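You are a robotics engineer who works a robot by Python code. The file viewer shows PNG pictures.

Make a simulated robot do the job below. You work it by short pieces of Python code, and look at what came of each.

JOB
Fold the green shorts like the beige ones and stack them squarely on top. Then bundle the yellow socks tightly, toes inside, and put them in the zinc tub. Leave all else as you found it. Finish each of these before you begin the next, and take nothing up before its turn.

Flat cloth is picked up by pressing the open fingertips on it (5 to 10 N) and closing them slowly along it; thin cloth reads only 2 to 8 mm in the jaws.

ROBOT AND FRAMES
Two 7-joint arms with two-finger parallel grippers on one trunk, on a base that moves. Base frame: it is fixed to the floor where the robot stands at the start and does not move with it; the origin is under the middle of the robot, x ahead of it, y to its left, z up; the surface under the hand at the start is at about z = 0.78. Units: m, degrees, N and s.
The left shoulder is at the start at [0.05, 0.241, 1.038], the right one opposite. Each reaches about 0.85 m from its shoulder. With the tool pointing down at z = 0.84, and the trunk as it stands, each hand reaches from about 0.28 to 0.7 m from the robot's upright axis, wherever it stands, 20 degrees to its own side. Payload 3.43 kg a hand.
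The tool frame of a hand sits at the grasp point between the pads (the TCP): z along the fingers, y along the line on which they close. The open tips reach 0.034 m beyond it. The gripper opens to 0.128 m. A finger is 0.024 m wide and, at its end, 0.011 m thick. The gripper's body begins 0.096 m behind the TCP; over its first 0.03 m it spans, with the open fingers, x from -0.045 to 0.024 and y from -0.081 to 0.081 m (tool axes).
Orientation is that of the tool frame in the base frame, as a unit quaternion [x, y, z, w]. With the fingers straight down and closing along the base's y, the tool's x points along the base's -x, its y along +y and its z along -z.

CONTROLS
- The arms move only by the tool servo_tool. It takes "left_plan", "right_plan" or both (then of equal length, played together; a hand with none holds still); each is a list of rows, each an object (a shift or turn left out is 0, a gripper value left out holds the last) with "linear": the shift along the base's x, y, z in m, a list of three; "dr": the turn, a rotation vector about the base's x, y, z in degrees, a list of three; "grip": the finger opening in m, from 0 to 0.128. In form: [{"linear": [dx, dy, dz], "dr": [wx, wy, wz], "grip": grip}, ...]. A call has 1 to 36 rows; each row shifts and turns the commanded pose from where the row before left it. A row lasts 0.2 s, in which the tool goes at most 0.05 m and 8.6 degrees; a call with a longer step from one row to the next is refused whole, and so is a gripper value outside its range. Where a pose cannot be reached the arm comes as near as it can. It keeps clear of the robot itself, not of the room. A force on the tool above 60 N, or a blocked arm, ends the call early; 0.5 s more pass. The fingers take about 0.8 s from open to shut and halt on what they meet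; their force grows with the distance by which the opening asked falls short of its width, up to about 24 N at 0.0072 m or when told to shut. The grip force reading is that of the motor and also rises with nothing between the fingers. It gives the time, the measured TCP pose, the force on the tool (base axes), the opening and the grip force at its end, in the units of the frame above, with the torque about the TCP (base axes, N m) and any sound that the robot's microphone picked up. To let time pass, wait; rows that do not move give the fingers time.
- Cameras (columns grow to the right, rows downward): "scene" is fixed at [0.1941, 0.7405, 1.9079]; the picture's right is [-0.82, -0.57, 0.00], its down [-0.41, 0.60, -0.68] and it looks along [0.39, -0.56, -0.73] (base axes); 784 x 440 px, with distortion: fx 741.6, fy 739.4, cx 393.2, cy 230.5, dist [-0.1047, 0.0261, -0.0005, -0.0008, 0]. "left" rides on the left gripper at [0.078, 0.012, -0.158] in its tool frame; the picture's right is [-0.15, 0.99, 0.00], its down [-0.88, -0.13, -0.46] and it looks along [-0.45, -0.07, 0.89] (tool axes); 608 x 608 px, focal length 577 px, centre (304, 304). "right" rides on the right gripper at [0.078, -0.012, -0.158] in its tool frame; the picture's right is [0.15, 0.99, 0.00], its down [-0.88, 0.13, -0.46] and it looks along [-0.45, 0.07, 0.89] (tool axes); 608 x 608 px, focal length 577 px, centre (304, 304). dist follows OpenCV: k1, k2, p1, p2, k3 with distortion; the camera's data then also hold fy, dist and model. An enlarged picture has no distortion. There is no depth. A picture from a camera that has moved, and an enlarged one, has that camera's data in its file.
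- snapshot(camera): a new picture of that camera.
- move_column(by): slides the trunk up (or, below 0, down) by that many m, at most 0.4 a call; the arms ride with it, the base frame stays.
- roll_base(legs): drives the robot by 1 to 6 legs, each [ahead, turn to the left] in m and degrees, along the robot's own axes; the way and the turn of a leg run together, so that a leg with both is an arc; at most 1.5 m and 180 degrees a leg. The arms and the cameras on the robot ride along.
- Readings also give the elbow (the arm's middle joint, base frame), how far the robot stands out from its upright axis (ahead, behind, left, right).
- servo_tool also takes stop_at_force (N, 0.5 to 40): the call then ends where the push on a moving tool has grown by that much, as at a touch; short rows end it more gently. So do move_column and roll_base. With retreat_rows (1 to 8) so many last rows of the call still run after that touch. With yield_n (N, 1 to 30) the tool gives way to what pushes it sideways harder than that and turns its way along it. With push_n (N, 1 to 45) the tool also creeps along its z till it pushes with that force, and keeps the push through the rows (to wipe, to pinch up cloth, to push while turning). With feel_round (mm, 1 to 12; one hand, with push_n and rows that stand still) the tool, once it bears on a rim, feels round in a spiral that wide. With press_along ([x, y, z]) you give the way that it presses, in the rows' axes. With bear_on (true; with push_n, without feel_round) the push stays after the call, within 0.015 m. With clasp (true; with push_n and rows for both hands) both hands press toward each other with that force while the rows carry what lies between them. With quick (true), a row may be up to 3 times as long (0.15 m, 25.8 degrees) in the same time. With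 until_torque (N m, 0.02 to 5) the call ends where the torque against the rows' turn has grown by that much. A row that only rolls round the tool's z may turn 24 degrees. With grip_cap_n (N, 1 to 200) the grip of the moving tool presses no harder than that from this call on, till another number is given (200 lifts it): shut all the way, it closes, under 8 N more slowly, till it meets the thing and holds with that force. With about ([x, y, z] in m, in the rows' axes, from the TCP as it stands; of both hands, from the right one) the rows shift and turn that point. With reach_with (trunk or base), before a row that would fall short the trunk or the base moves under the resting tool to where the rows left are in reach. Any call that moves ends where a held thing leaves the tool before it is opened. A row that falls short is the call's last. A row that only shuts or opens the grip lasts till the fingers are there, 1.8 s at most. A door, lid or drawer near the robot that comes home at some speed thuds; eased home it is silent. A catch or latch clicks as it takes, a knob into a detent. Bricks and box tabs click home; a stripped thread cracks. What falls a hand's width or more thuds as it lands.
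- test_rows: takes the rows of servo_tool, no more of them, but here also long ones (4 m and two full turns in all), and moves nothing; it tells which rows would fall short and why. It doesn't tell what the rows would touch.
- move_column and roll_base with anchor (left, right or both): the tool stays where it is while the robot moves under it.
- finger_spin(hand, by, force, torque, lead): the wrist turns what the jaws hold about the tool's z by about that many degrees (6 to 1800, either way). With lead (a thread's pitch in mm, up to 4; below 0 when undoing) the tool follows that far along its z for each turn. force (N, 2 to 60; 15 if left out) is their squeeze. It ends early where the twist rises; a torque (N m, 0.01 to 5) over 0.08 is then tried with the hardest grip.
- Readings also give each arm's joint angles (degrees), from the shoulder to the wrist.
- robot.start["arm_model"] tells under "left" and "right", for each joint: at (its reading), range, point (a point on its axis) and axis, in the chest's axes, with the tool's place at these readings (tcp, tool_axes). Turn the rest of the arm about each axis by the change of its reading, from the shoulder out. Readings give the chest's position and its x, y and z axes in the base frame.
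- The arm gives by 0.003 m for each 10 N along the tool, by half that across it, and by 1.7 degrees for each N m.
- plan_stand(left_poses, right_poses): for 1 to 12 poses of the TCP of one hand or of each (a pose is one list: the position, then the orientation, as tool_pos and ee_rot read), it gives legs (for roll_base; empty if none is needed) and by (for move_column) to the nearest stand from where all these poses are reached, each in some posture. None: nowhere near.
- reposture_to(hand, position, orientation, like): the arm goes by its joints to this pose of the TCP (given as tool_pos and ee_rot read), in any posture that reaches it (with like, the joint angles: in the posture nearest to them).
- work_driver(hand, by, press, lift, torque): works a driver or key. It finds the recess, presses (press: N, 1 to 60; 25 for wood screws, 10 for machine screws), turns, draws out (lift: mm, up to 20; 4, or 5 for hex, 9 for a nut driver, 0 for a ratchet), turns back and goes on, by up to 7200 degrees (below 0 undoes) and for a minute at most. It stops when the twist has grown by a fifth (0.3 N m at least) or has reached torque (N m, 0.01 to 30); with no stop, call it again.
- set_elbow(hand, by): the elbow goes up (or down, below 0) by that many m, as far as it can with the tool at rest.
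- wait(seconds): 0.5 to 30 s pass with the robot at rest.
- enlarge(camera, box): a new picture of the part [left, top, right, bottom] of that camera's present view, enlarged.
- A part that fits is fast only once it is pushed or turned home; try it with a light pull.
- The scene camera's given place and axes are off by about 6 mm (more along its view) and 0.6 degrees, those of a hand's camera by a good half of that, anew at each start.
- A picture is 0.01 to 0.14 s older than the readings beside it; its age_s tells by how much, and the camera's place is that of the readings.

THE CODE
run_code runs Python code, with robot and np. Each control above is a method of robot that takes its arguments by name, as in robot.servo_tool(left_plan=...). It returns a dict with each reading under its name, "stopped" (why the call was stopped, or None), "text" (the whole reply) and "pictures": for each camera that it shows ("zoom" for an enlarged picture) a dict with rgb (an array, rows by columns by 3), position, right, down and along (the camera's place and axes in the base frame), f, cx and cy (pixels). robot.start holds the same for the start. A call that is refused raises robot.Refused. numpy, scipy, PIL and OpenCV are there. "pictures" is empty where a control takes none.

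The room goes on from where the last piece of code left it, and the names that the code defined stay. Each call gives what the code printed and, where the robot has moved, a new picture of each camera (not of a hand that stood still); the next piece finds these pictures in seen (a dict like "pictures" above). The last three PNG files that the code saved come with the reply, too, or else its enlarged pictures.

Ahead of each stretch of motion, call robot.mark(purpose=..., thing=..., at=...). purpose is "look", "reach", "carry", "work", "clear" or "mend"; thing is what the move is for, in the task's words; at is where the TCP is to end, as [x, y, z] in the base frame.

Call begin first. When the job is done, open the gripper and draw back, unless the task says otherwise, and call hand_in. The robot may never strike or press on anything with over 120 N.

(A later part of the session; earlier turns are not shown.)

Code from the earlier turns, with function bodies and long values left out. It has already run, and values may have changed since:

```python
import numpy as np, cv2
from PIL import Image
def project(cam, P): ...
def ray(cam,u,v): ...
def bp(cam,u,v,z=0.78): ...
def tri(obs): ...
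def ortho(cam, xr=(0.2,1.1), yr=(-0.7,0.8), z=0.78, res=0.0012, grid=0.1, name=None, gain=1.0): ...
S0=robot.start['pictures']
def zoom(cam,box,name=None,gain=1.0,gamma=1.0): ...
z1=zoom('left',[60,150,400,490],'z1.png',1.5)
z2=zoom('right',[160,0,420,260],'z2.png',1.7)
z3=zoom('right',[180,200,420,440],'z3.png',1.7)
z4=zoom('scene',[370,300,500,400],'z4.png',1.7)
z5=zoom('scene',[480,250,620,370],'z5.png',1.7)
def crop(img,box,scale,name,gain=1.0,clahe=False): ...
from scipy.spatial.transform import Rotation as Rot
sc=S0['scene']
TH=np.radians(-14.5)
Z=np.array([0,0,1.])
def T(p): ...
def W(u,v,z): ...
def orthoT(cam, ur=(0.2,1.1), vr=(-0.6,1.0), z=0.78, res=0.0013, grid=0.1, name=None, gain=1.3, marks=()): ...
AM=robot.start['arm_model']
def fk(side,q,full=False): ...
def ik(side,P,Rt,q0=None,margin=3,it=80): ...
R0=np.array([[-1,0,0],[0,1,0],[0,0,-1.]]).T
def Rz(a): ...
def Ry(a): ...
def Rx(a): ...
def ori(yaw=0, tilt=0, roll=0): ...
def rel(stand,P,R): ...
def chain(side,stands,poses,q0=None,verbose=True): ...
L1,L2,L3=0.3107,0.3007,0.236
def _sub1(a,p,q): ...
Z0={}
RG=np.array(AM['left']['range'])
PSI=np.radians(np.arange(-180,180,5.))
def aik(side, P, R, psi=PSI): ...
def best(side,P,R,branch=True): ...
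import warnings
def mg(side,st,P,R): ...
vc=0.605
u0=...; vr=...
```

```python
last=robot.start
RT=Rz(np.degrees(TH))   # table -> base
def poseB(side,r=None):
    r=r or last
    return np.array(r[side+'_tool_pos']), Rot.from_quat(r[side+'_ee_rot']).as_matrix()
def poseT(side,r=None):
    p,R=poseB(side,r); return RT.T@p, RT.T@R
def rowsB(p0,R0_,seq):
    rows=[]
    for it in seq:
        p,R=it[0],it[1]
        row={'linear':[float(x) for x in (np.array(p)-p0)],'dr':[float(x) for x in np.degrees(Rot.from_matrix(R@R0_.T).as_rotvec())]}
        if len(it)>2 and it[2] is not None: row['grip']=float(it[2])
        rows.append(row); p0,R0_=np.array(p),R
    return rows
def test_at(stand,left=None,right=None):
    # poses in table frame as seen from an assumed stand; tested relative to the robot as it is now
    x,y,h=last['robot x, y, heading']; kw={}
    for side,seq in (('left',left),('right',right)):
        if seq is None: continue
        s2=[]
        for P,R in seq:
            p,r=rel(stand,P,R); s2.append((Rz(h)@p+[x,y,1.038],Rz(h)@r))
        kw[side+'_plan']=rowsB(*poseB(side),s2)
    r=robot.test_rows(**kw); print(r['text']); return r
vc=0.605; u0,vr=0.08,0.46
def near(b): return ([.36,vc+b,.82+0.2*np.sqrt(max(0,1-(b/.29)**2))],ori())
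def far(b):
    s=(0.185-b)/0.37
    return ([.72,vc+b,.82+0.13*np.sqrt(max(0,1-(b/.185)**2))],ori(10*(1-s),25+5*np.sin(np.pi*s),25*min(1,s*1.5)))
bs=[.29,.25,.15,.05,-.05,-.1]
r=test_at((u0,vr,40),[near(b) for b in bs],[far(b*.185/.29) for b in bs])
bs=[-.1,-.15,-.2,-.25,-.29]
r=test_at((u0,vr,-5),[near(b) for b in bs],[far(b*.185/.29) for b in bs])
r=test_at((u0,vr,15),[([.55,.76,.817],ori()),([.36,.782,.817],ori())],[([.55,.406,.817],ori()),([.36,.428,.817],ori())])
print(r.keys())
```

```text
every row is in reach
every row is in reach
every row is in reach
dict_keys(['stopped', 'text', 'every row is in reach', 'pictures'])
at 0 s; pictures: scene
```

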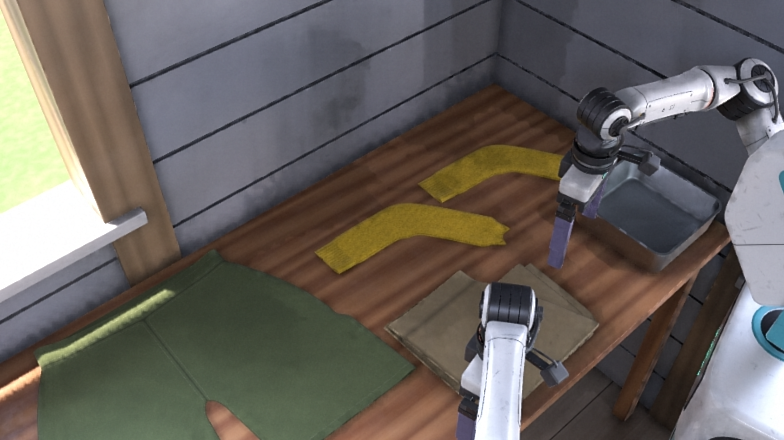

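```python
def standT(r=None):
    x,y,h=(r or last)['robot x, y, heading']; p=T([x,y,0]); return np.array([p[0],p[1],h-np.degrees(TH)])
def show(r):
    global last; last=r
    print('t',r['t'],'stopped',r['stopped'],'stand',standT(r))
    for s in ('left','right'):
        p,R=poseT(s,r); e=Rot.from_matrix(R@R0.T).as_euler('ZYX',degrees=True)*[1,-1,1]
        print(s,'p',np.round(p,4),'yaw/tilt/roll',np.round(e,1),'F',r[s+'_force'],'w',r[s+'_width'],'gf',r[s+'_finger_force'],'q',r[s+'_joint angles'])
def mark(purpose,thing,pT): robot.mark(purpose=purpose,thing=thing,at=[float(x) for x in W(*pT)])
mark('reach','green shorts',(0.55,0.76,0.82))
r=robot.roll_base(legs=[[0,65.6]]); show(r); print(r['text'])
```

```text
t 3.3 stopped None stand [ 0.001 -0.    80.3  ]
left p [-0.136  0.419  0.932] yaw/tilt/roll [80.4  0.1 -0.2] F [0.3, 0.8, -0.7] w 0.1279 gf 0.0 q [114.2, 49.8, -94.0, 114.0, -69.8, 96.7, -115.2]
right p [0.197 0.394 1.012] yaw/tilt/roll [80.4  0.2  0. ] F [0.3, 1.2, -0.4] w 0.1279 gf 0.0 q [127.6, 31.3, -100.7, 95.3, -57.7, 96.4, -117.0]
t: 3.3
left_tool_pos: [-0.0265, 0.4394, 0.9322]
left_ee_rot: [-0.544, 0.839, -0.001, 0.002]
left_force: [0.3, 0.8, -0.7]
left_wrist_torque: [-0.21, 0.09, 0.06]
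left_width: 0.1279
left_finger_force: 0.0
left_joint angles: [114.2, 49.8, -94.0, 114.0, -69.8, 96.7, -115.2]
left_elbow: [-0.324, 0.415, 1.125]
right_tool_pos: [0.2893, 0.3326, 1.012]
right_ee_rot: [-0.544, 0.839, 0.001, 0.001]
right_force: [0.3, 1.2, -0.4]
right_wrist_torque: [-0.24, -0.02, 0.17]
right_width: 0.1279
right_finger_force: 0.0
right_joint angles: [127.6, 31.3, -100.7, 95.3, -57.7, 96.4, -117.0]
right_elbow: [0.462, 0.09, 1.203]
trunk travel left (down, up): [-0.209, 0.192]
robot x, y, heading: [0.0007, -0.0004, 65.8]
stands out: [0.47, 0.28, 0.53, 0.45]
chest position: [0.0001, -0.0, 1.0382]
chest axes: [[0.4074, 0.9133, 0.0], [-0.9133, 0.4074, 0.0001], [0.0001, 0.0, 1.0]]
at 3 s; pictures: scene, right, left
```

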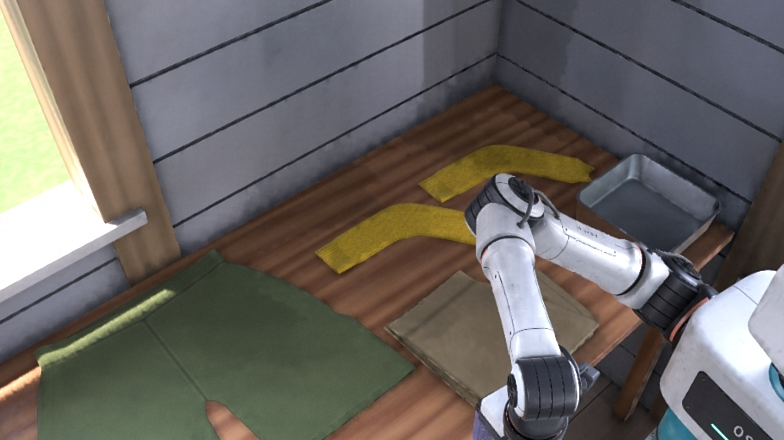

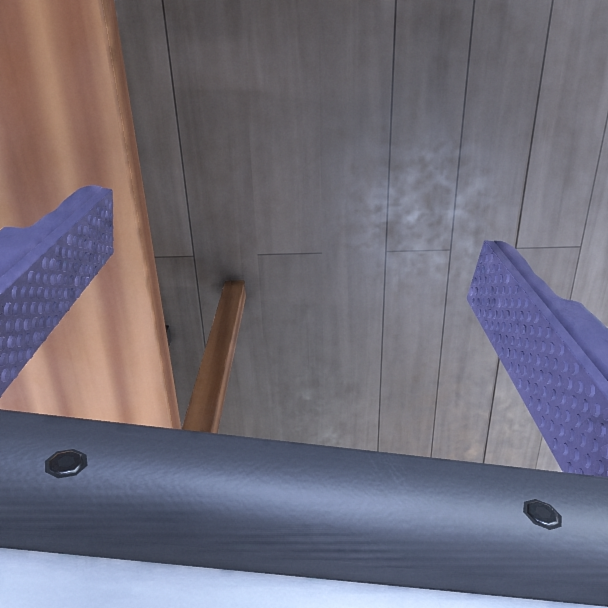

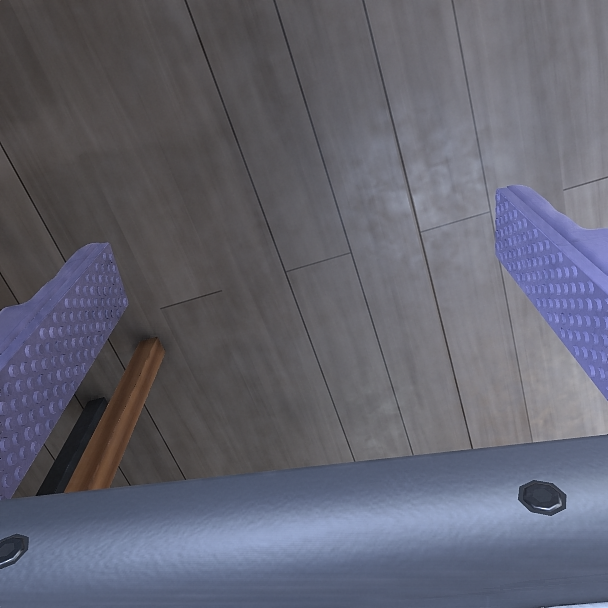

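```python
S1=dict(seen)
print(T(bp(S1['right'],234,285,0)),T(bp(S1['left'],152,342,0)),T(bp(S1['left'],97,402,0)))
for z in (1.15,1.0,.9,.8,.7,.6): print(z,T(bp(sc,661,380,z)),T(bp(sc,664,430,z)))
z=zoom('scene',[400,330,520,430],'a1.png',1.6)
z=zoom('scene',[600,280,784,440],'a2.png',1.2)
z=zoom('scene',[400,120,620,240],'a3.png',1.4)
```

```text
[0.366 0.869 0.   ] [0.367 0.866 0.   ] [0.559 0.976 0.   ]
1.15 [0.14  0.221 1.15 ] [0.098 0.274 1.15 ]
1.0 [0.168 0.114 1.   ] [0.117 0.177 1.   ]
0.9 [0.186 0.042 0.9  ] [0.13  0.112 0.9  ]
0.8 [ 0.204 -0.03   0.8  ] [0.143 0.047 0.8  ]
0.7 [ 0.222 -0.102  0.7  ] [ 0.155 -0.018  0.7  ]
0.6 [ 0.24  -0.173  0.6  ] [ 0.168 -0.083  0.6  ]
at 3 s; pictures: a1.png, a2.png, a3.png
```

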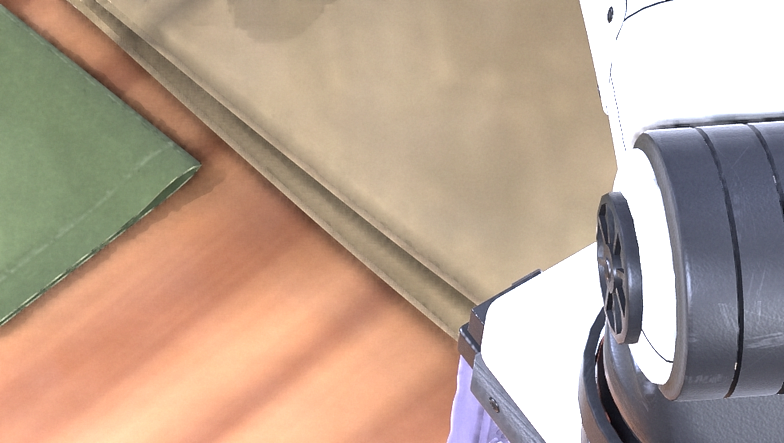

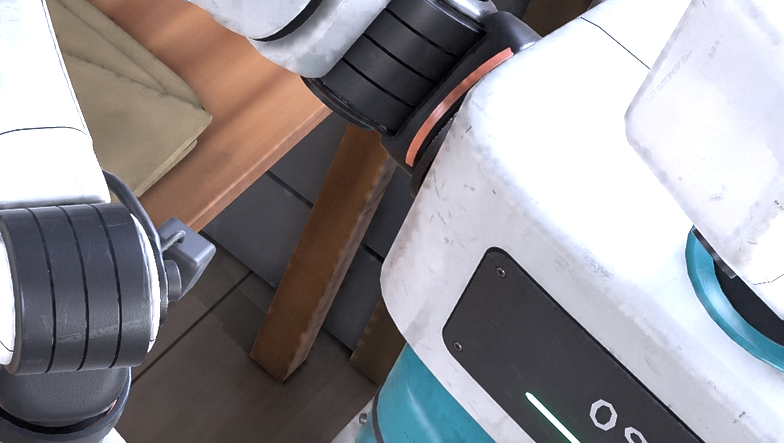

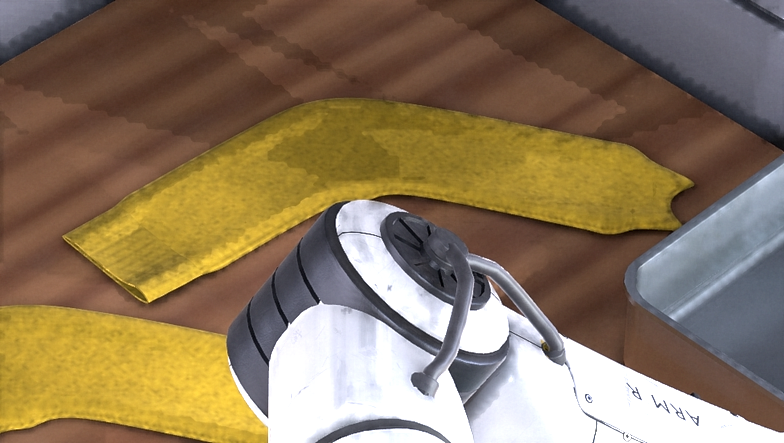

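```python
r=robot.roll_base(legs=[[0.452,0]]); show(r)
```

```text
t 5.9 stopped None stand [ 0.073  0.436 80.2  ]
left p [-0.059  0.857  0.932] yaw/tilt/roll [80.1  0.  -0.2] F [-0.5, 0.9, -0.5] w 0.1279 gf 0.1 q [114.2, 49.8, -94.0, 113.9, -69.8, 96.7, -115.2]
right p [0.274 0.831 1.011] yaw/tilt/roll [80.   0.2  0. ] F [-1.1, 0.5, -1.1] w 0.1279 gf 0.1 q [127.5, 31.3, -100.7, 95.3, -57.6, 96.5, -117.1]
at 6 s; pictures: scene, right, left
```

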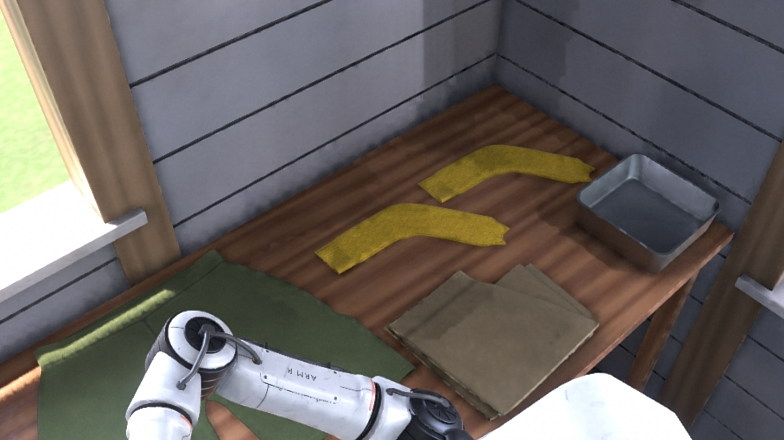

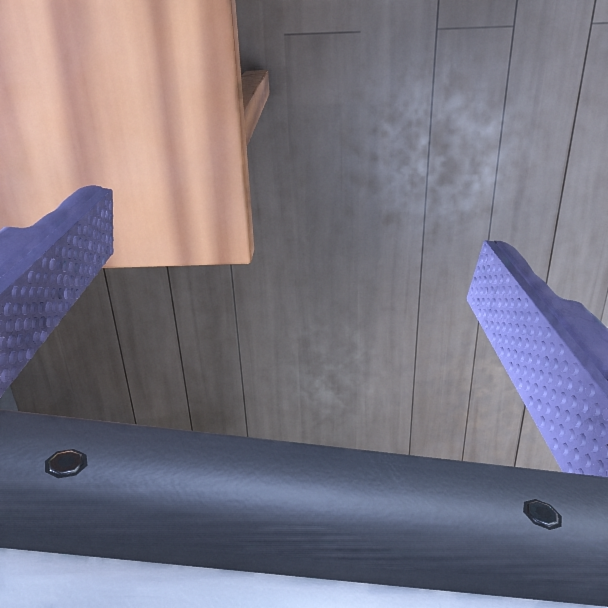

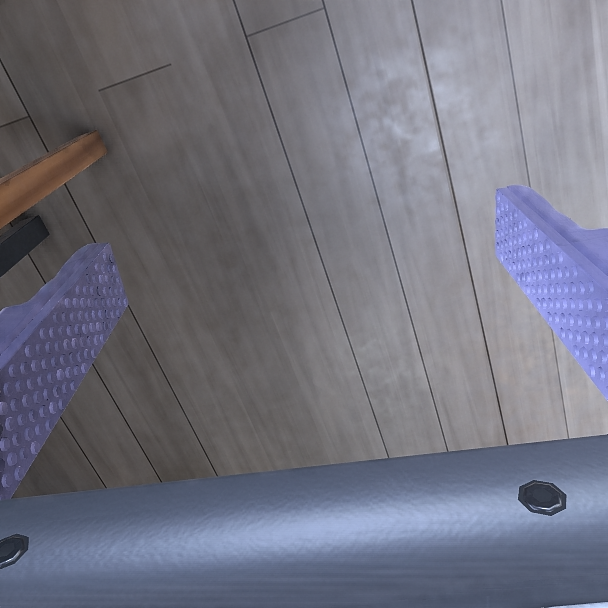

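```python
S2=dict(seen)
print('corner',T(bp(S2['right'],250,263)),T(bp(S2['right'],110,267)),T(bp(S2['right'],236,10)))
zb=zoom('scene',[375,255,610,425],'a1.png',1.7)
zc=zoom('scene',[440,360,560,430],'a2.png',1.8)
zs=zoom('scene',[300,130,740,290])
orthoT(S2['scene'],ur=(0.28,0.95),vr=(-0.5,0.35),res=0.0008,grid=0.05,name='a3.png',gain=1.5)
```

```text
corner [0.317 0.918 0.78 ] [0.42  0.919 0.78 ] [0.314 0.753 0.78 ]
at 6 s; pictures: a1.png, a2.png, a3.png
```

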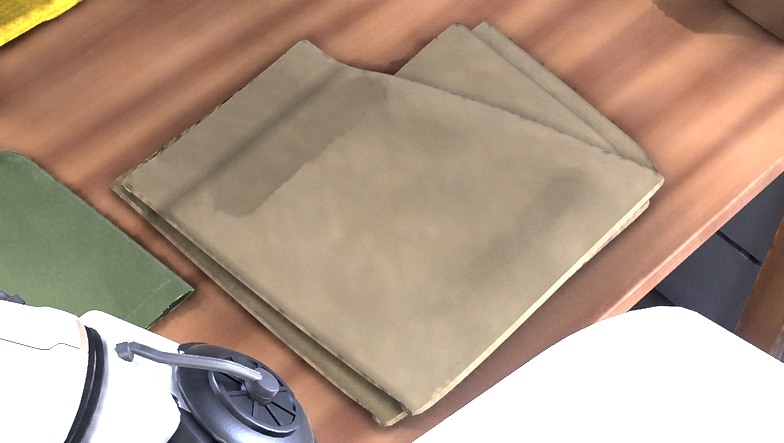

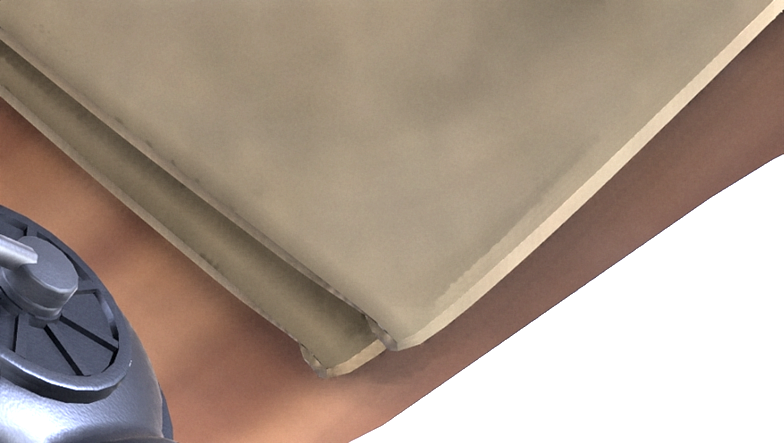

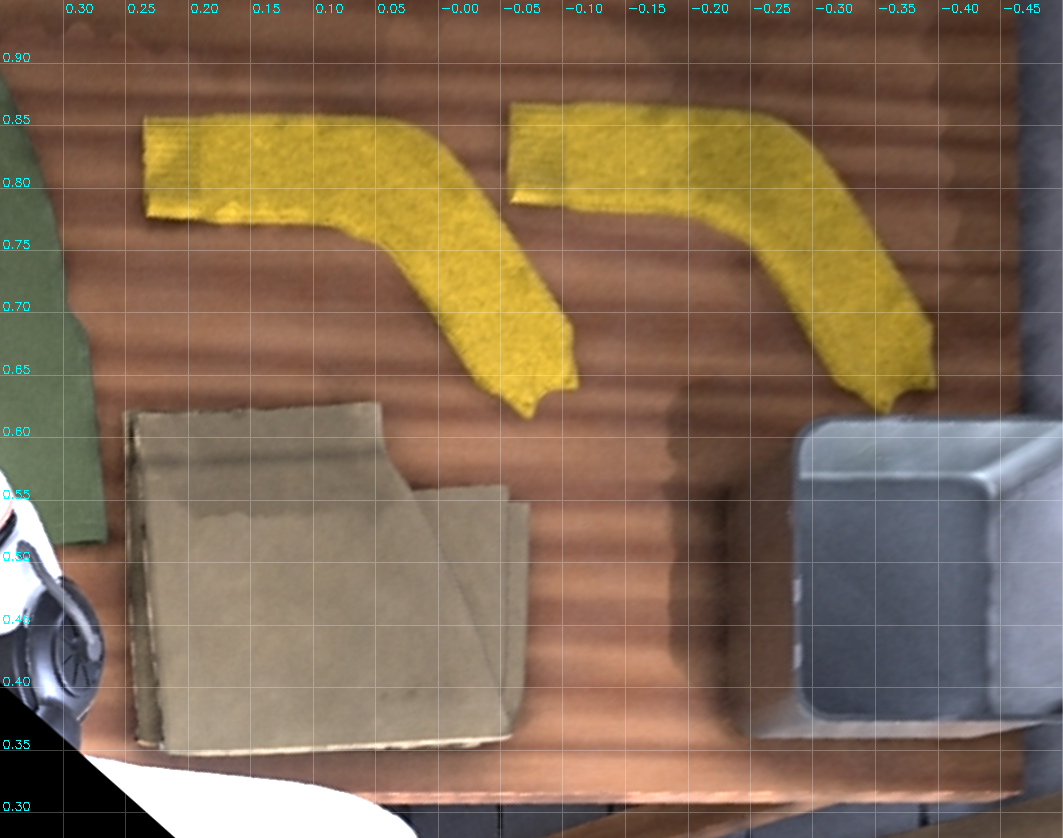

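```python
for n,o in dict(topNL=[(z1,217,82),(zc,392,349)],lowNL=[(z1,269,108),(zc,322,376)],greenhem=[(z1,310,527),(z4,309,298)],
   topWR=[(z3,335,494),(z5,57,74)],upleg=[(z3,86,205),(z5,277,49)],lowleg=[(z3,33,137),(z5,318,47)],
   toe1=[(S0['right'],151,325),(sc,505,245)],toe1b=[(S0['right'],96,334),(sc,509,229)],
   cross_up=[(z2,378,88),(z5,513,241)],cross_hem=[(z3,353,288),(z5,172,116)]).items():
    p,e=tri(o); print(n,np.round(T(p),4),e)
crop(zc['rgb'],(270,270,470,400),5,'a1.png',1.9,True)
crop(z1['rgb'],(150,40,310,200),5,'a2.png',1.6,True)
z8=zoom('scene',[375,300,435,350]); crop(z8['rgb'],(100,100,500,400),2.5,'a3.png',1.7,True)
```

```text
topNL [0.343 0.233 0.803] [array([-0.1,  1.4]), array([0.8, 1.1])]
lowNL [0.354 0.246 0.788] [array([-0.3,  1.6]), array([0.9, 1.4])]
greenhem [0.511 0.268 0.793] [array([ 3.8, -3.9]), array([ 0.4, -5.1])]
topWR [0.616 0.062 0.801] [array([ 0.6, -0.9]), array([-0.4, -0.7])]
upleg [ 0.551 -0.041  0.801] [array([ 1.6, -3.7]), array([-1.4, -1.8])]
lowleg [ 0.539 -0.061  0.797] [array([ 1.3, -3.4]), array([-1.4, -1.5])]
toe1 [ 0.618 -0.073  0.777] [array([ 1.2, -2.2]), array([-0.5, -0.8])]
toe1b [ 0.641 -0.111  0.78 ] [array([ 1. , -1.6]), array([-0.3, -0.7])]
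cross_up [ 0.381 -0.033  0.805] [array([-0. ,  8.1]), array([3.3, 1.3])]
cross_hem [0.55  0.038 0.803] [array([-3.6, 10.8]), array([3.7, 4.8])]
at 6 s; pictures: a1.png, a2.png, a3.png
```

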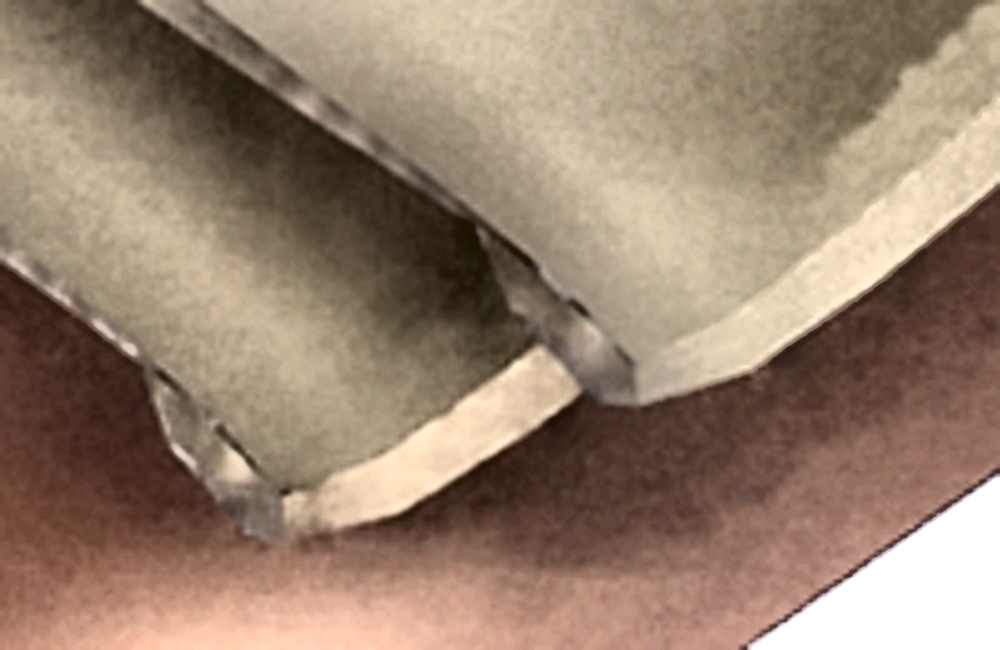

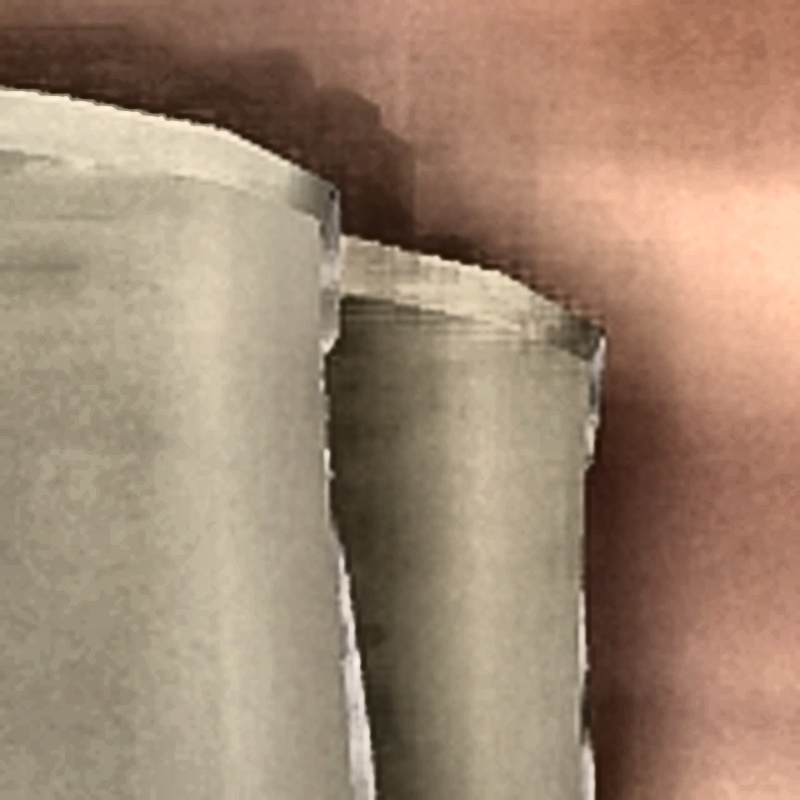

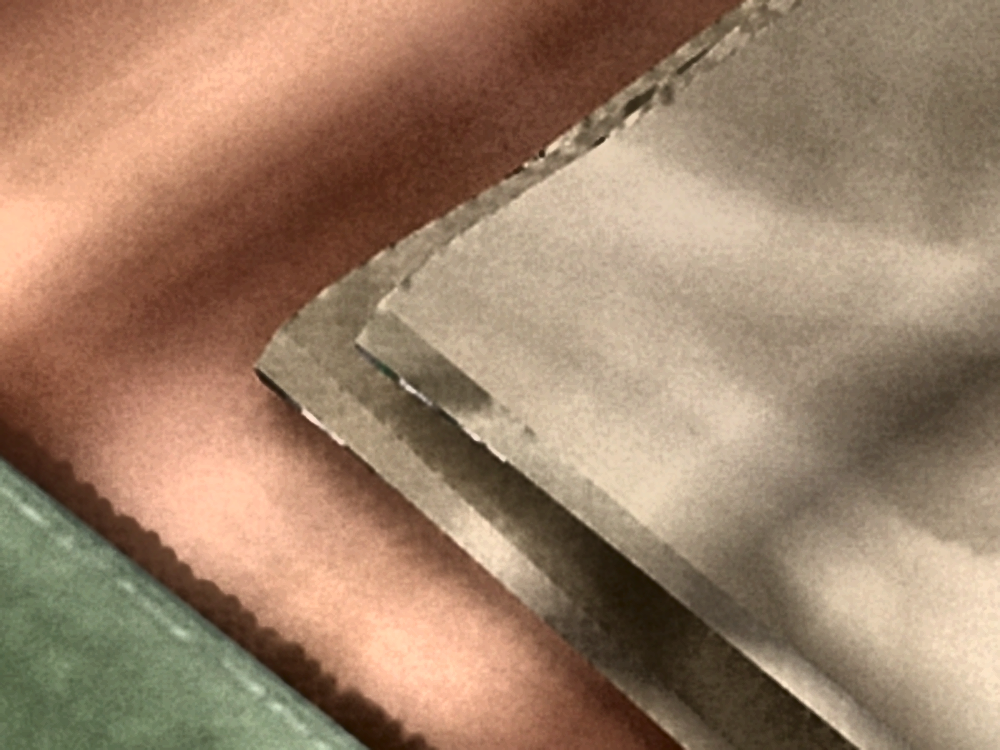

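```python
r=robot.roll_base(legs=[[0,-65]]); show(r)
```

```text
t 9.2 stopped None stand [ 0.076  0.441 15.1  ]
left p [0.398 0.735 0.932] yaw/tilt/roll [15.1  0.1 -0.2] F [-0.1, 0.1, -0.1] w 0.1279 gf 0.0 q [114.2, 49.8, -93.9, 114.1, -69.8, 96.7, -115.1]
right p [0.515 0.423 1.012] yaw/tilt/roll [15.1  0.2  0.1] F [0.7, -0.1, -0.4] w 0.1279 gf 0.0 q [127.5, 31.3, -100.7, 95.4, -57.7, 96.4, -117.0]
at 9 s; pictures: scene, right, left
```

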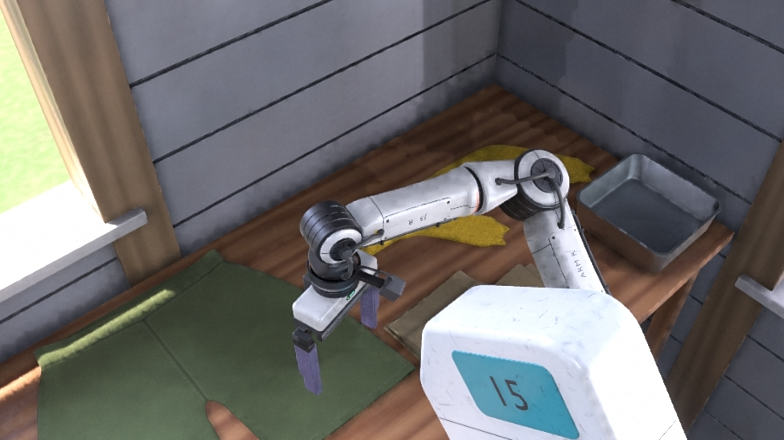

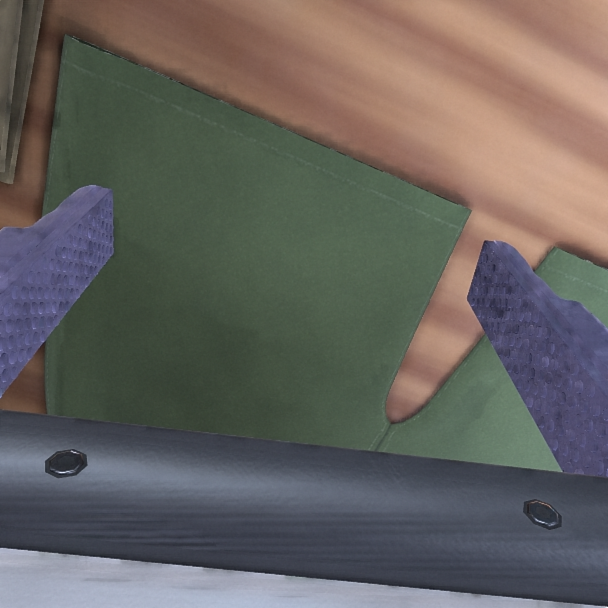

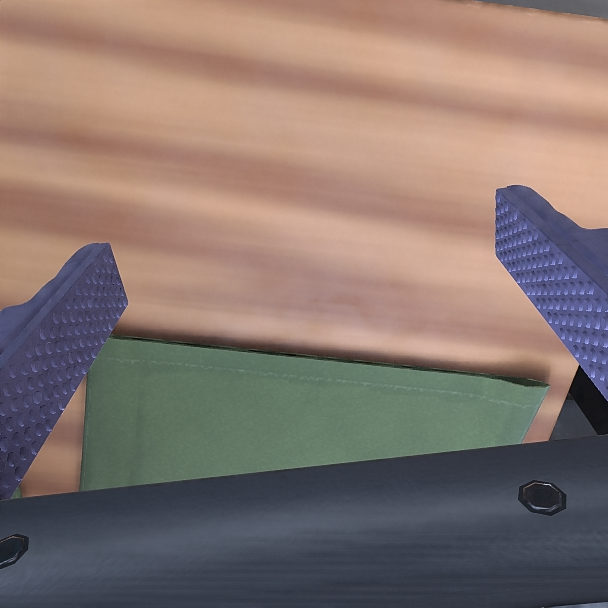

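```python
S3=dict(seen)
def bT(cam,u,v,z=0.785): return T(bp(cam,u,v,z))
print('R hem outer',bT(S3['right'],65,36),'inner',bT(S3['right'],470,210),'crotch',bT(S3['right'],391,423),'L inner',bT(S3['right'],555,246))
print('L hem outer',bT(S3['left'],549,385),'table left',bT(S3['left'],578,367,.78),bT(S3['left'],549,440,.78),'front',bT(S3['left'],607,18,.78), 'inseam',bT(S3['left'],85,400))
print('beige corner',bT(S3['right'],12,183,.79))
def mosaic(cams,ur,vr,res=0.001,z=0.785,name='o1.png',gain=1.3,grid=0.05):
    out=None
    for c in cams:
        c=dict(c); im=c['rgb'].copy()
        if im.shape[0]==608 and c['f']<600:
            m=np.zeros((608,608),np.uint8)
            if c.get('hand')=='right': cv2.fillPoly(m,[np.array([[0,405],[608,472],[608,608],[0,608]])],1)
            else: cv2.fillPoly(m,[np.array([[0,497],[608,430],[608,608],[0,608]])],1)
            im[m>0]=0
        c['rgb']=im
        o=orthoT(c,ur,vr,z,res,0,None,gain)
        out=o if out is None else np.where((o.sum(-1,keepdims=True)>12),o,out)
    ov=out.copy()
    for x in np.arange(np.ceil(ur[0]/grid)*grid,ur[1],grid):
        r_=int(round((ur[1]-x)/res)); cv2.line(ov,(0,r_),(out.shape[1],r_),(255,255,255),1)
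    for y in np.arange(np.ceil(vr[0]/grid)*grid,vr[1],grid):
        c_=int(round((vr[1]-y)/res)); cv2.line(ov,(c_,0),(c_,out.shape[0]),(255,255,255),1)
    out=cv2.addWeighted(ov,0.2,out,0.8,0)
    for x in np.arange(np.ceil(ur[0]/grid)*grid,ur[1],grid): cv2.putText(out,'%.2f'%x,(2,int(round((ur[1]-x)/res))-2),0,0.4,(0,255,255),1)
    for y in np.arange(np.ceil(vr[0]/grid)*grid,vr[1],grid): cv2.putText(out,'%.2f'%y,(int(round((vr[1]-y)/res))+2,12),0,0.4,(0,255,255),1)
    Image.fromarray(out).save(name)
def H(S,s): c=dict(S[s]); c['hand']=s; return c
mosaic([S0['scene'],H(S3,'right'),H(S3,'left')],(0.28,1.05),(0.15,1.05))
```

```text
R hem outer [0.516 0.266 0.785] inner [0.513 0.548 0.785] crotch [0.701 0.584 0.785] L inner [0.512 0.617 0.785]
L hem outer [0.517 0.908 0.785] table left [0.505 0.925 0.78 ] [0.565 0.925 0.78 ] front [0.308 0.872 0.78 ] inseam [0.565 0.61  0.785]
beige corner [0.618 0.255 0.79 ]
at 9 s; pictures: o1.png
```

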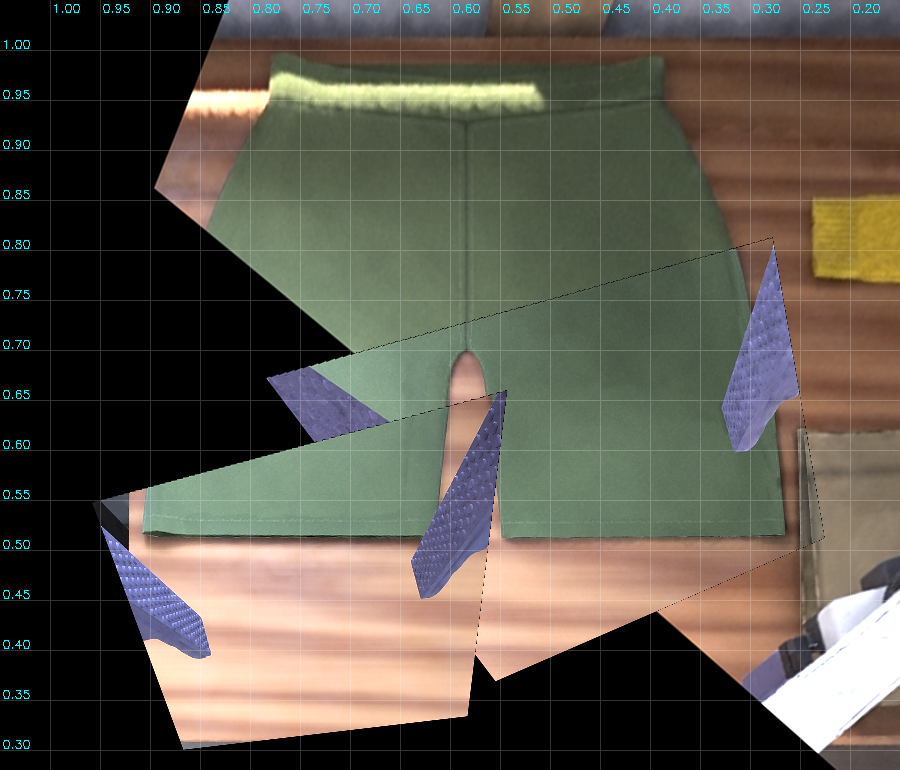

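```python
from scipy.interpolate import CubicSpline, PchipInterpolator
from scipy.spatial.transform import Slerp, RotationSpline
def spline(side,keys,ts=None):
    # keys: list of (P,R[,grip]) in the table frame; returns f(s), s in 0..1
    p0,r0=poseT(side); P=[p0]+[np.array(k[0],float) for k in keys]; Rs=[r0]+[k[1] for k in keys]
    g=[last[side+'_width']]; useg=any(len(k)>2 and k[2] is not None for k in keys)
    for k in keys: g.append(k[2] if len(k)>2 and k[2] is not None else g[-1])
    if ts is None:
        d=[max(np.linalg.norm(P[i+1]-P[i]),Rot.from_matrix(Rs[i+1]@Rs[i].T).magnitude()*0.33,1e-4) for i in range(len(keys))]
        ts=np.r_[0,np.cumsum(d)]/np.sum(d)
    else: ts=np.r_[0,ts]
    fp=PchipInterpolator(ts,np.array(P)); fr=Slerp(ts,Rot.from_matrix(np.array(Rs)))
    def f(s):
        s=min(max(s,0),1); return fp(s),fr(s).as_matrix(),(float(np.clip(np.interp(s,ts,g),0,0.128)) if useg else None)
    return f
def ease(n,k=0.6):
    t=np.arange(1,n+1)/n; return (1-k)*t+k*(3*t*t-2*t**3)
def rowsT(side,seq):
    return rowsB(*poseB(side),[(RT@np.array(s[0]),RT@s[1],s[2] if len(s)>2 else None) for s in seq])
def plan(left=None,right=None,n=None,vmax=0.04,wmax=8.0,k=0.6,tl=None,tr=None):
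    fs={s:spline(s,kk,tt) for s,kk,tt in (('left',left,tl),('right',right,tr)) if kk is not None}
    for m in ([n] if n else range(1,200)):
        kw={s+'_plan':rowsT(s,[f(x) for x in ease(m,k)]) for s,f in fs.items()}
        if all(np.linalg.norm(r['linear'])<=vmax and np.linalg.norm(r['dr'])<=wmax for v in kw.values() for r in v): break
    return kw
def go(left=None,right=None,n=None,vmax=0.04,wmax=8.0,k=0.6,tl=None,tr=None,test=True,**opt):
    kw=plan(left,right,n,vmax,wmax,k,tl,tr); m=len(next(iter(kw.values())))
    assert m<=36, m
    if test:
        t=robot.test_rows(**kw)
        if not t.get('every row is in reach') and not t['text'].startswith('every row is in reach'):
            print('NOT MOVED:',t['text']); raise RuntimeError('out of reach')
    r=robot.servo_tool(**kw,**opt); print('rows',m); show(r); return r
def still(n,grip=None): return [({'linear':[0,0,0]} if grip is None else {'linear':[0,0,0],'grip':grip}) for _ in range(n)]
mark('reach','green shorts',(0.545,0.76,0.818))
r=go(left=[([.53,.758,.87],ori()),([.545,.76,.827],ori())],right=[([.543,.408,.88],ori()),([.545,.407,.827],ori())],vmax=0.035)
r=robot.servo_tool(left_plan=still(5),right_plan=still(5),push_n=5); show(r); print(r['text'])
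```

```text
rows 8
t 11.1 stopped None stand [ 0.076  0.441 15.1  ]
left p [0.545 0.76  0.827] yaw/tilt/roll [ 0.3 -0.   0.2] F [1.0, -0.1, 0.3] w 0.1279 gf 0.2 q [98.7, 32.9, -99.0, 80.4, -82.3, 87.2, -148.2]
right p [0.546 0.407 0.827] yaw/tilt/roll [ 0.1 -0.1 -0.2] F [0.3, 0.1, 1.5] w 0.1279 gf 0.1 q [112.0, 34.9, -113.4, 103.7, -74.5, 76.4, -101.8]
t 12.5 stopped None stand [ 0.076  0.441 15.1  ]
left p [0.545 0.76  0.82 ] yaw/tilt/roll [0.2 0.1 0.2] F [-0.5, -0.2, 1.7] w 0.1279 gf 0.1 q [98.1, 33.0, -99.2, 80.6, -82.8, 86.4, -148.1]
right p [0.546 0.407 0.822] yaw/tilt/roll [ 0.1 -0.1 -0.2] F [1.6, 0.5, 0.0] w 0.1279 gf 0.0 q [111.5, 34.9, -113.6, 103.8, -75.1, 75.9, -101.6]
t: 12.5
left_tool_pos: [0.7181, 0.5994, 0.8201]
left_ee_rot: [0.124, 0.992, 0.002, 0.001]
left_force: [-0.5, -0.2, 1.7]
left_mean force: [0.24, -0.22, 1.02]
left_wrist_torque: [0.02, -0.06, 0.15]
left_width: 0.1279
left_finger_force: 0.1
left_joint angles: [98.1, 33.0, -99.2, 80.6, -82.8, 86.4, -148.1]
left_elbow: [0.496, 0.801, 1.072]
right_tool_pos: [0.6303, 0.2573, 0.8218]
right_ee_rot: [0.125, 0.992, -0.002, -0.001]
right_force: [1.6, 0.5, 0.0]
right_mean force: [0.48, 0.2, 0.82]
right_wrist_torque: [-0.08, 0.32, 0.09]
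right_width: 0.1279
right_finger_force: 0.0
right_joint angles: [111.5, 34.9, -113.6, 103.8, -75.1, 75.9, -101.6]
right_elbow: [0.485, 0.004, 1.127]
left joints allow a turn about the tool's z of: [20.0, -320.0]
right joints allow a turn about the tool's z of: [290.0, -70.0]
trunk travel left (down, up): [-0.209, 0.192]
robot x, y, heading: [0.1835, 0.408, 0.6]
stands out: [0.59, 0.28, 0.46, 0.47]
chest position: [0.1816, 0.404, 1.0374]
chest axes: [[0.9999, 0.0114, 0.0], [-0.0114, 0.9999, 0.0], [0.0, 0.0, 1.0]]
at 12 s; pictures: scene, right, left
```

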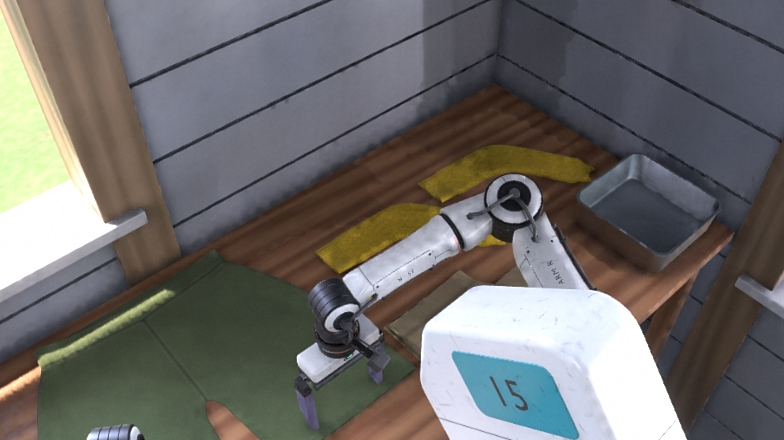

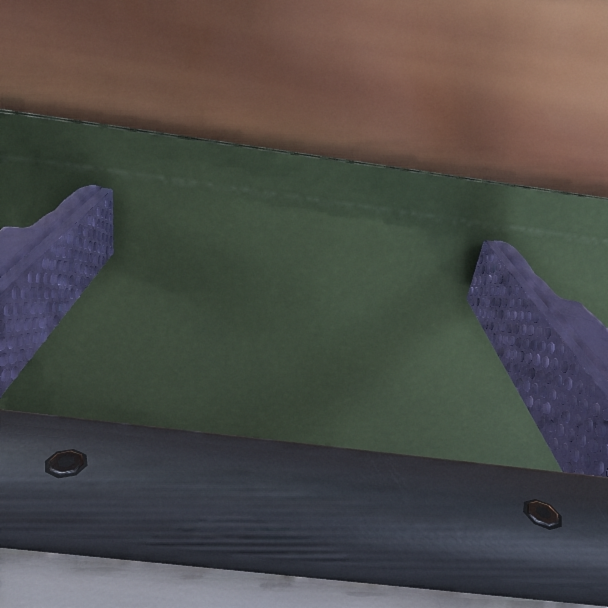

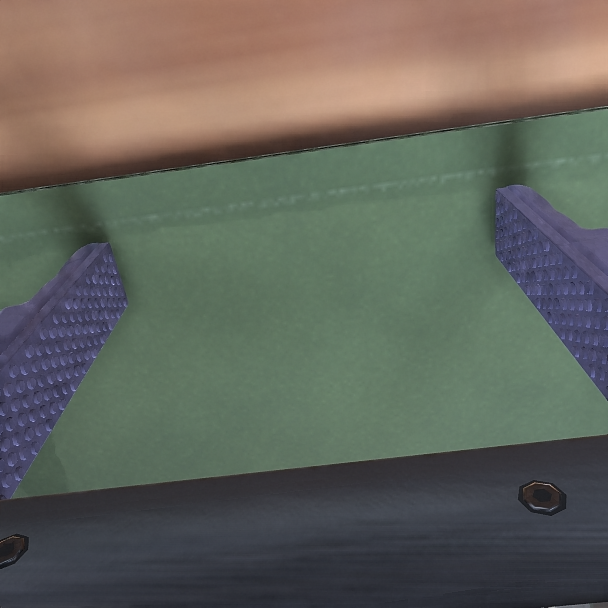

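```python
def lin(d,n,k=0.5,grip=None):
    e=np.diff(np.r_[0,ease(n,k)]); rows=[{'linear':[float(x) for x in W(*d)*s]} for s in e]
    if grip is not None:
        for r_ in rows: r_['grip']=grip
    return rows
mark('work','green shorts',(0.353,0.768,0.818))
p=still(7)+lin((-0.04,0.002,0),6)
r=robot.servo_tool(left_plan=p,right_plan=p,push_n=5,bear_on=True); show(r); print(r['text'][-300:])
```

```text
t 15.5 stopped None stand [ 0.076  0.441 15.1  ]
left p [0.506 0.761 0.817] yaw/tilt/roll [0.4 0.3 0. ] F [3.2, 0.0, 4.1] w 0.1279 gf 0.2 q [98.5, 39.8, -99.2, 92.3, -83.8, 85.7, -143.0]
right p [0.506 0.409 0.817] yaw/tilt/roll [0.  0.2 0. ] F [2.8, -1.8, 3.5] w 0.1279 gf 0.1 q [112.1, 35.8, -113.3, 112.3, -77.0, 74.5, -93.8]
 turn about the tool's z of: [280.0, -80.0]
trunk travel left (down, up): [-0.209, 0.192]
robot x, y, heading: [0.1835, 0.408, 0.6]
stands out: [0.55, 0.28, 0.49, 0.48]
chest position: [0.1813, 0.4039, 1.0374]
chest axes: [[0.9999, 0.0114, 0.0004], [-0.0114, 0.9999, 0.0001], [-0.0004, -0.0001, 1.0]]
at 15 s; pictures: scene, right, left
```

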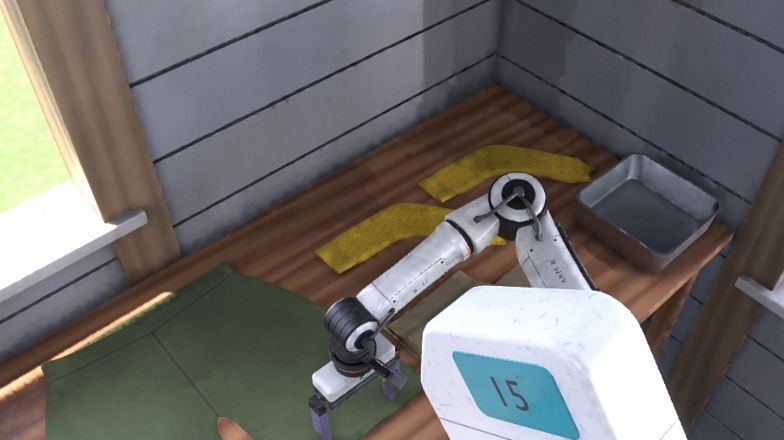

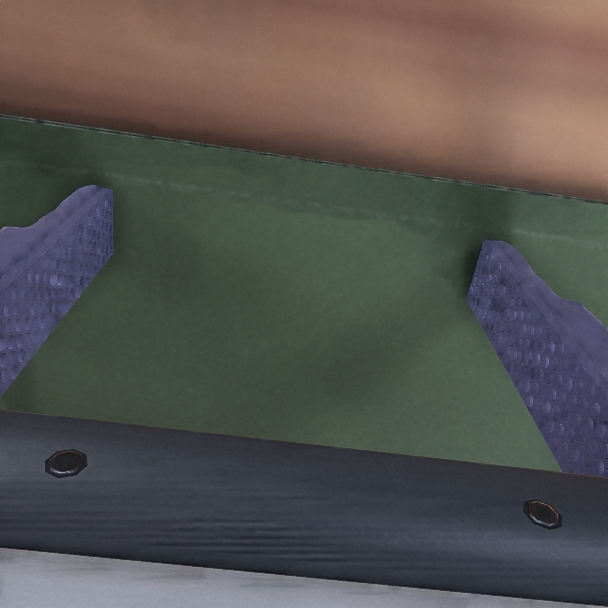

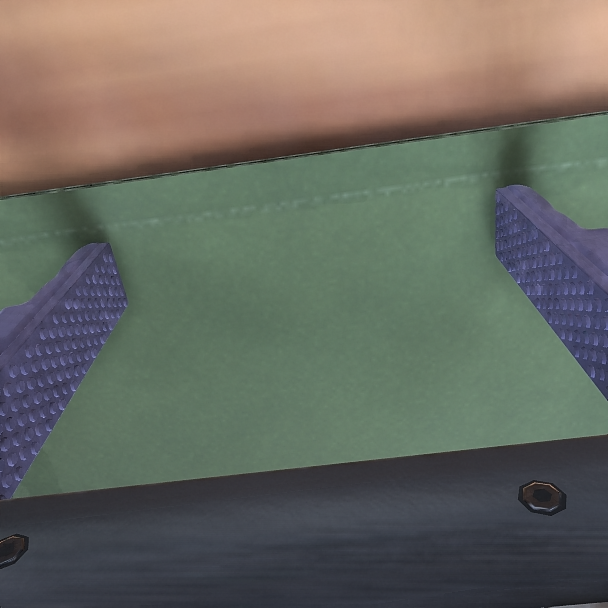

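```python
p=lin((-0.153,0.004,0),14)
print(robot.test_rows(left_plan=p,right_plan=p)['text'])
r=robot.servo_tool(left_plan=p,right_plan=p,push_n=5); show(r)
```

```text
every row is in reach
t 18.8 stopped None stand [ 0.076  0.441 15.1  ]
left p [0.353 0.766 0.817] yaw/tilt/roll [0.4 0.3 0. ] F [2.2, -0.2, 5.3] w 0.1279 gf 0.1 q [100.2, 62.9, -98.2, 128.0, -86.2, 87.6, -130.1]
right p [0.353 0.413 0.817] yaw/tilt/roll [0.1 0.2 0.1] F [2.1, -1.3, 5.9] w 0.1279 gf 0.2 q [114.3, 29.5, -108.0, 137.6, -79.5, 71.1, -61.9]
at 19 s; pictures: scene, right, left
```

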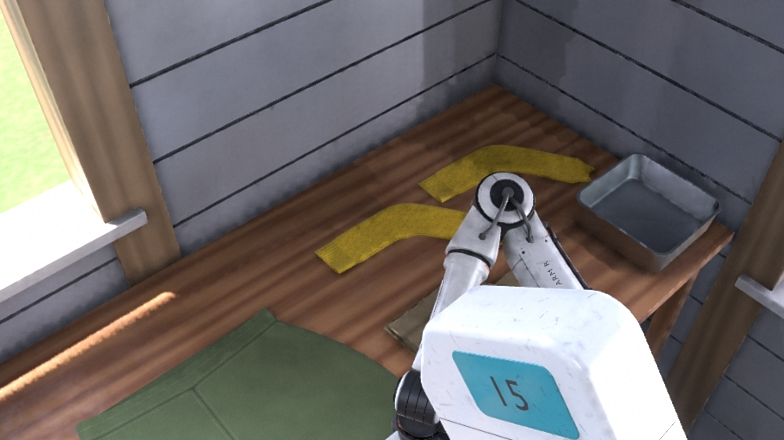

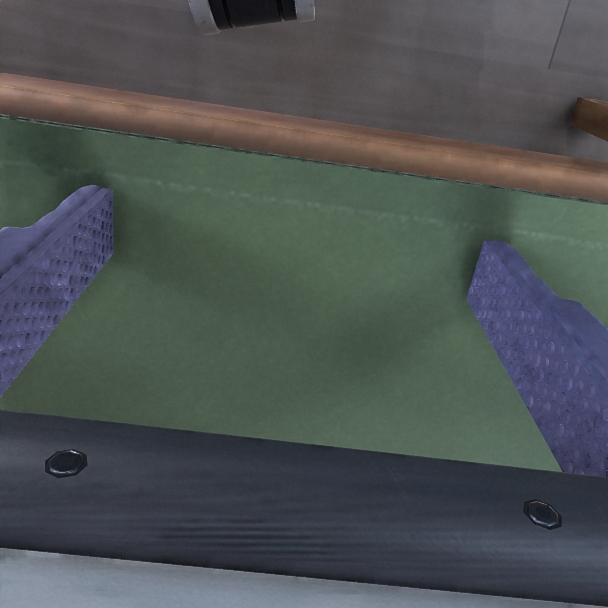

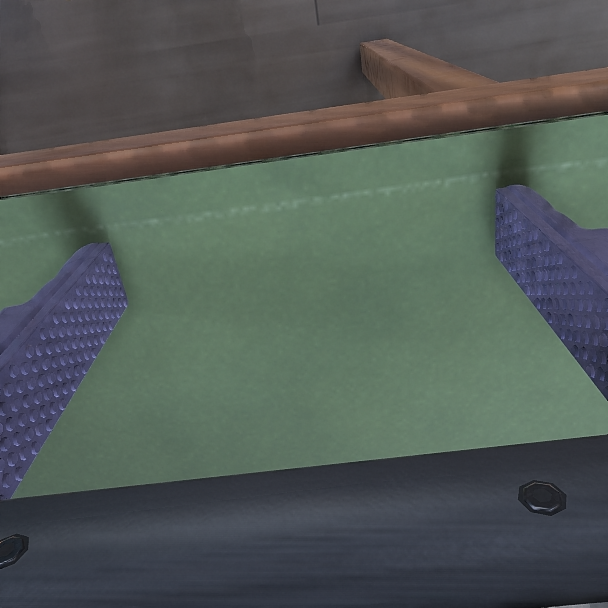

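```python
S4=dict(seen)
print('waistR',bT(S4['scene'],267,309),'waistL',bT(S4['scene'],77,425),'seam top',bT(S4['scene'],195,389))
mosaic([S4['scene']],(0.5,1.0),(0.2,0.95))
st0=standT()
for h in (35,40,45):
    st=(st0[0],st0[1],h)
    print(h,'near',int(mg('left',st,[.362,.885,.817],ori())),[[int(mg('right',st,[u,.768,.819],ori(y,t))) for t in (20,25,30,35)] for u in (.73,.745) for y in (0,10)])
vc=0.59
for h in (40,35):
    st=(st0[0],st0[1],h); print(h,[int(mg('left',st,[.362,vc+b,.82+0.2*np.sqrt(1-(b/.29)**2)],ori())) for b in (0,-.05,-.1,-.13,-.16)])
for h in (5,0,-5):
    st=(st0[0],st0[1],h); print(h,[int(mg('left',st,[.362,vc+b,.83],ori())) for b in (-.27,-.3,-.33)],[[int(mg('right',st,[.745,vc+b,.82+0.13*np.sqrt(1-(b/.19)**2)],ori(0,t,ro))) for b in (0,-.04,-.08,-.12,-.18)] for t,ro in ((30,0),(30,15),(38,15))])
```

```text
waistR [0.794 0.392 0.785] waistL [0.802 0.78  0.785] seam top [0.732 0.588 0.785]
35 near 7 [[-99, -99, -99, 12], [-99, 7, 17, 20], [-99, -99, -99, 4], [-99, -99, 14, 19]]
40 near 4 [[-99, 19, 23, 25], [18, 26, 29, 31], [-99, 6, 21, 23], [-99, 22, 28, 30]]
45 near 0 [[27, 33, 34, 35], [34, 37, 39, 40], [19, 29, 33, 34], [28, 36, 38, 40]]
40 [20, 13, 6, 2, -2]
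35 [25, 18, 10, 6, 1]
5 [5, 0, -5] [[-99, 2, 14, 23, 35], [8, 18, 26, 34, 43], [14, 22, 30, 37, 48]]
0 [10, 4, 0] [[-99, -99, 3, 14, 26], [-99, 8, 17, 25, 36], [4, 14, 22, 29, 39]]
-5 [15, 9, 4] [[-99, -99, -99, 3, 17], [-99, -99, 7, 16, 27], [-8, 4, 13, 21, 31]]
at 19 s; pictures: o1.png
```

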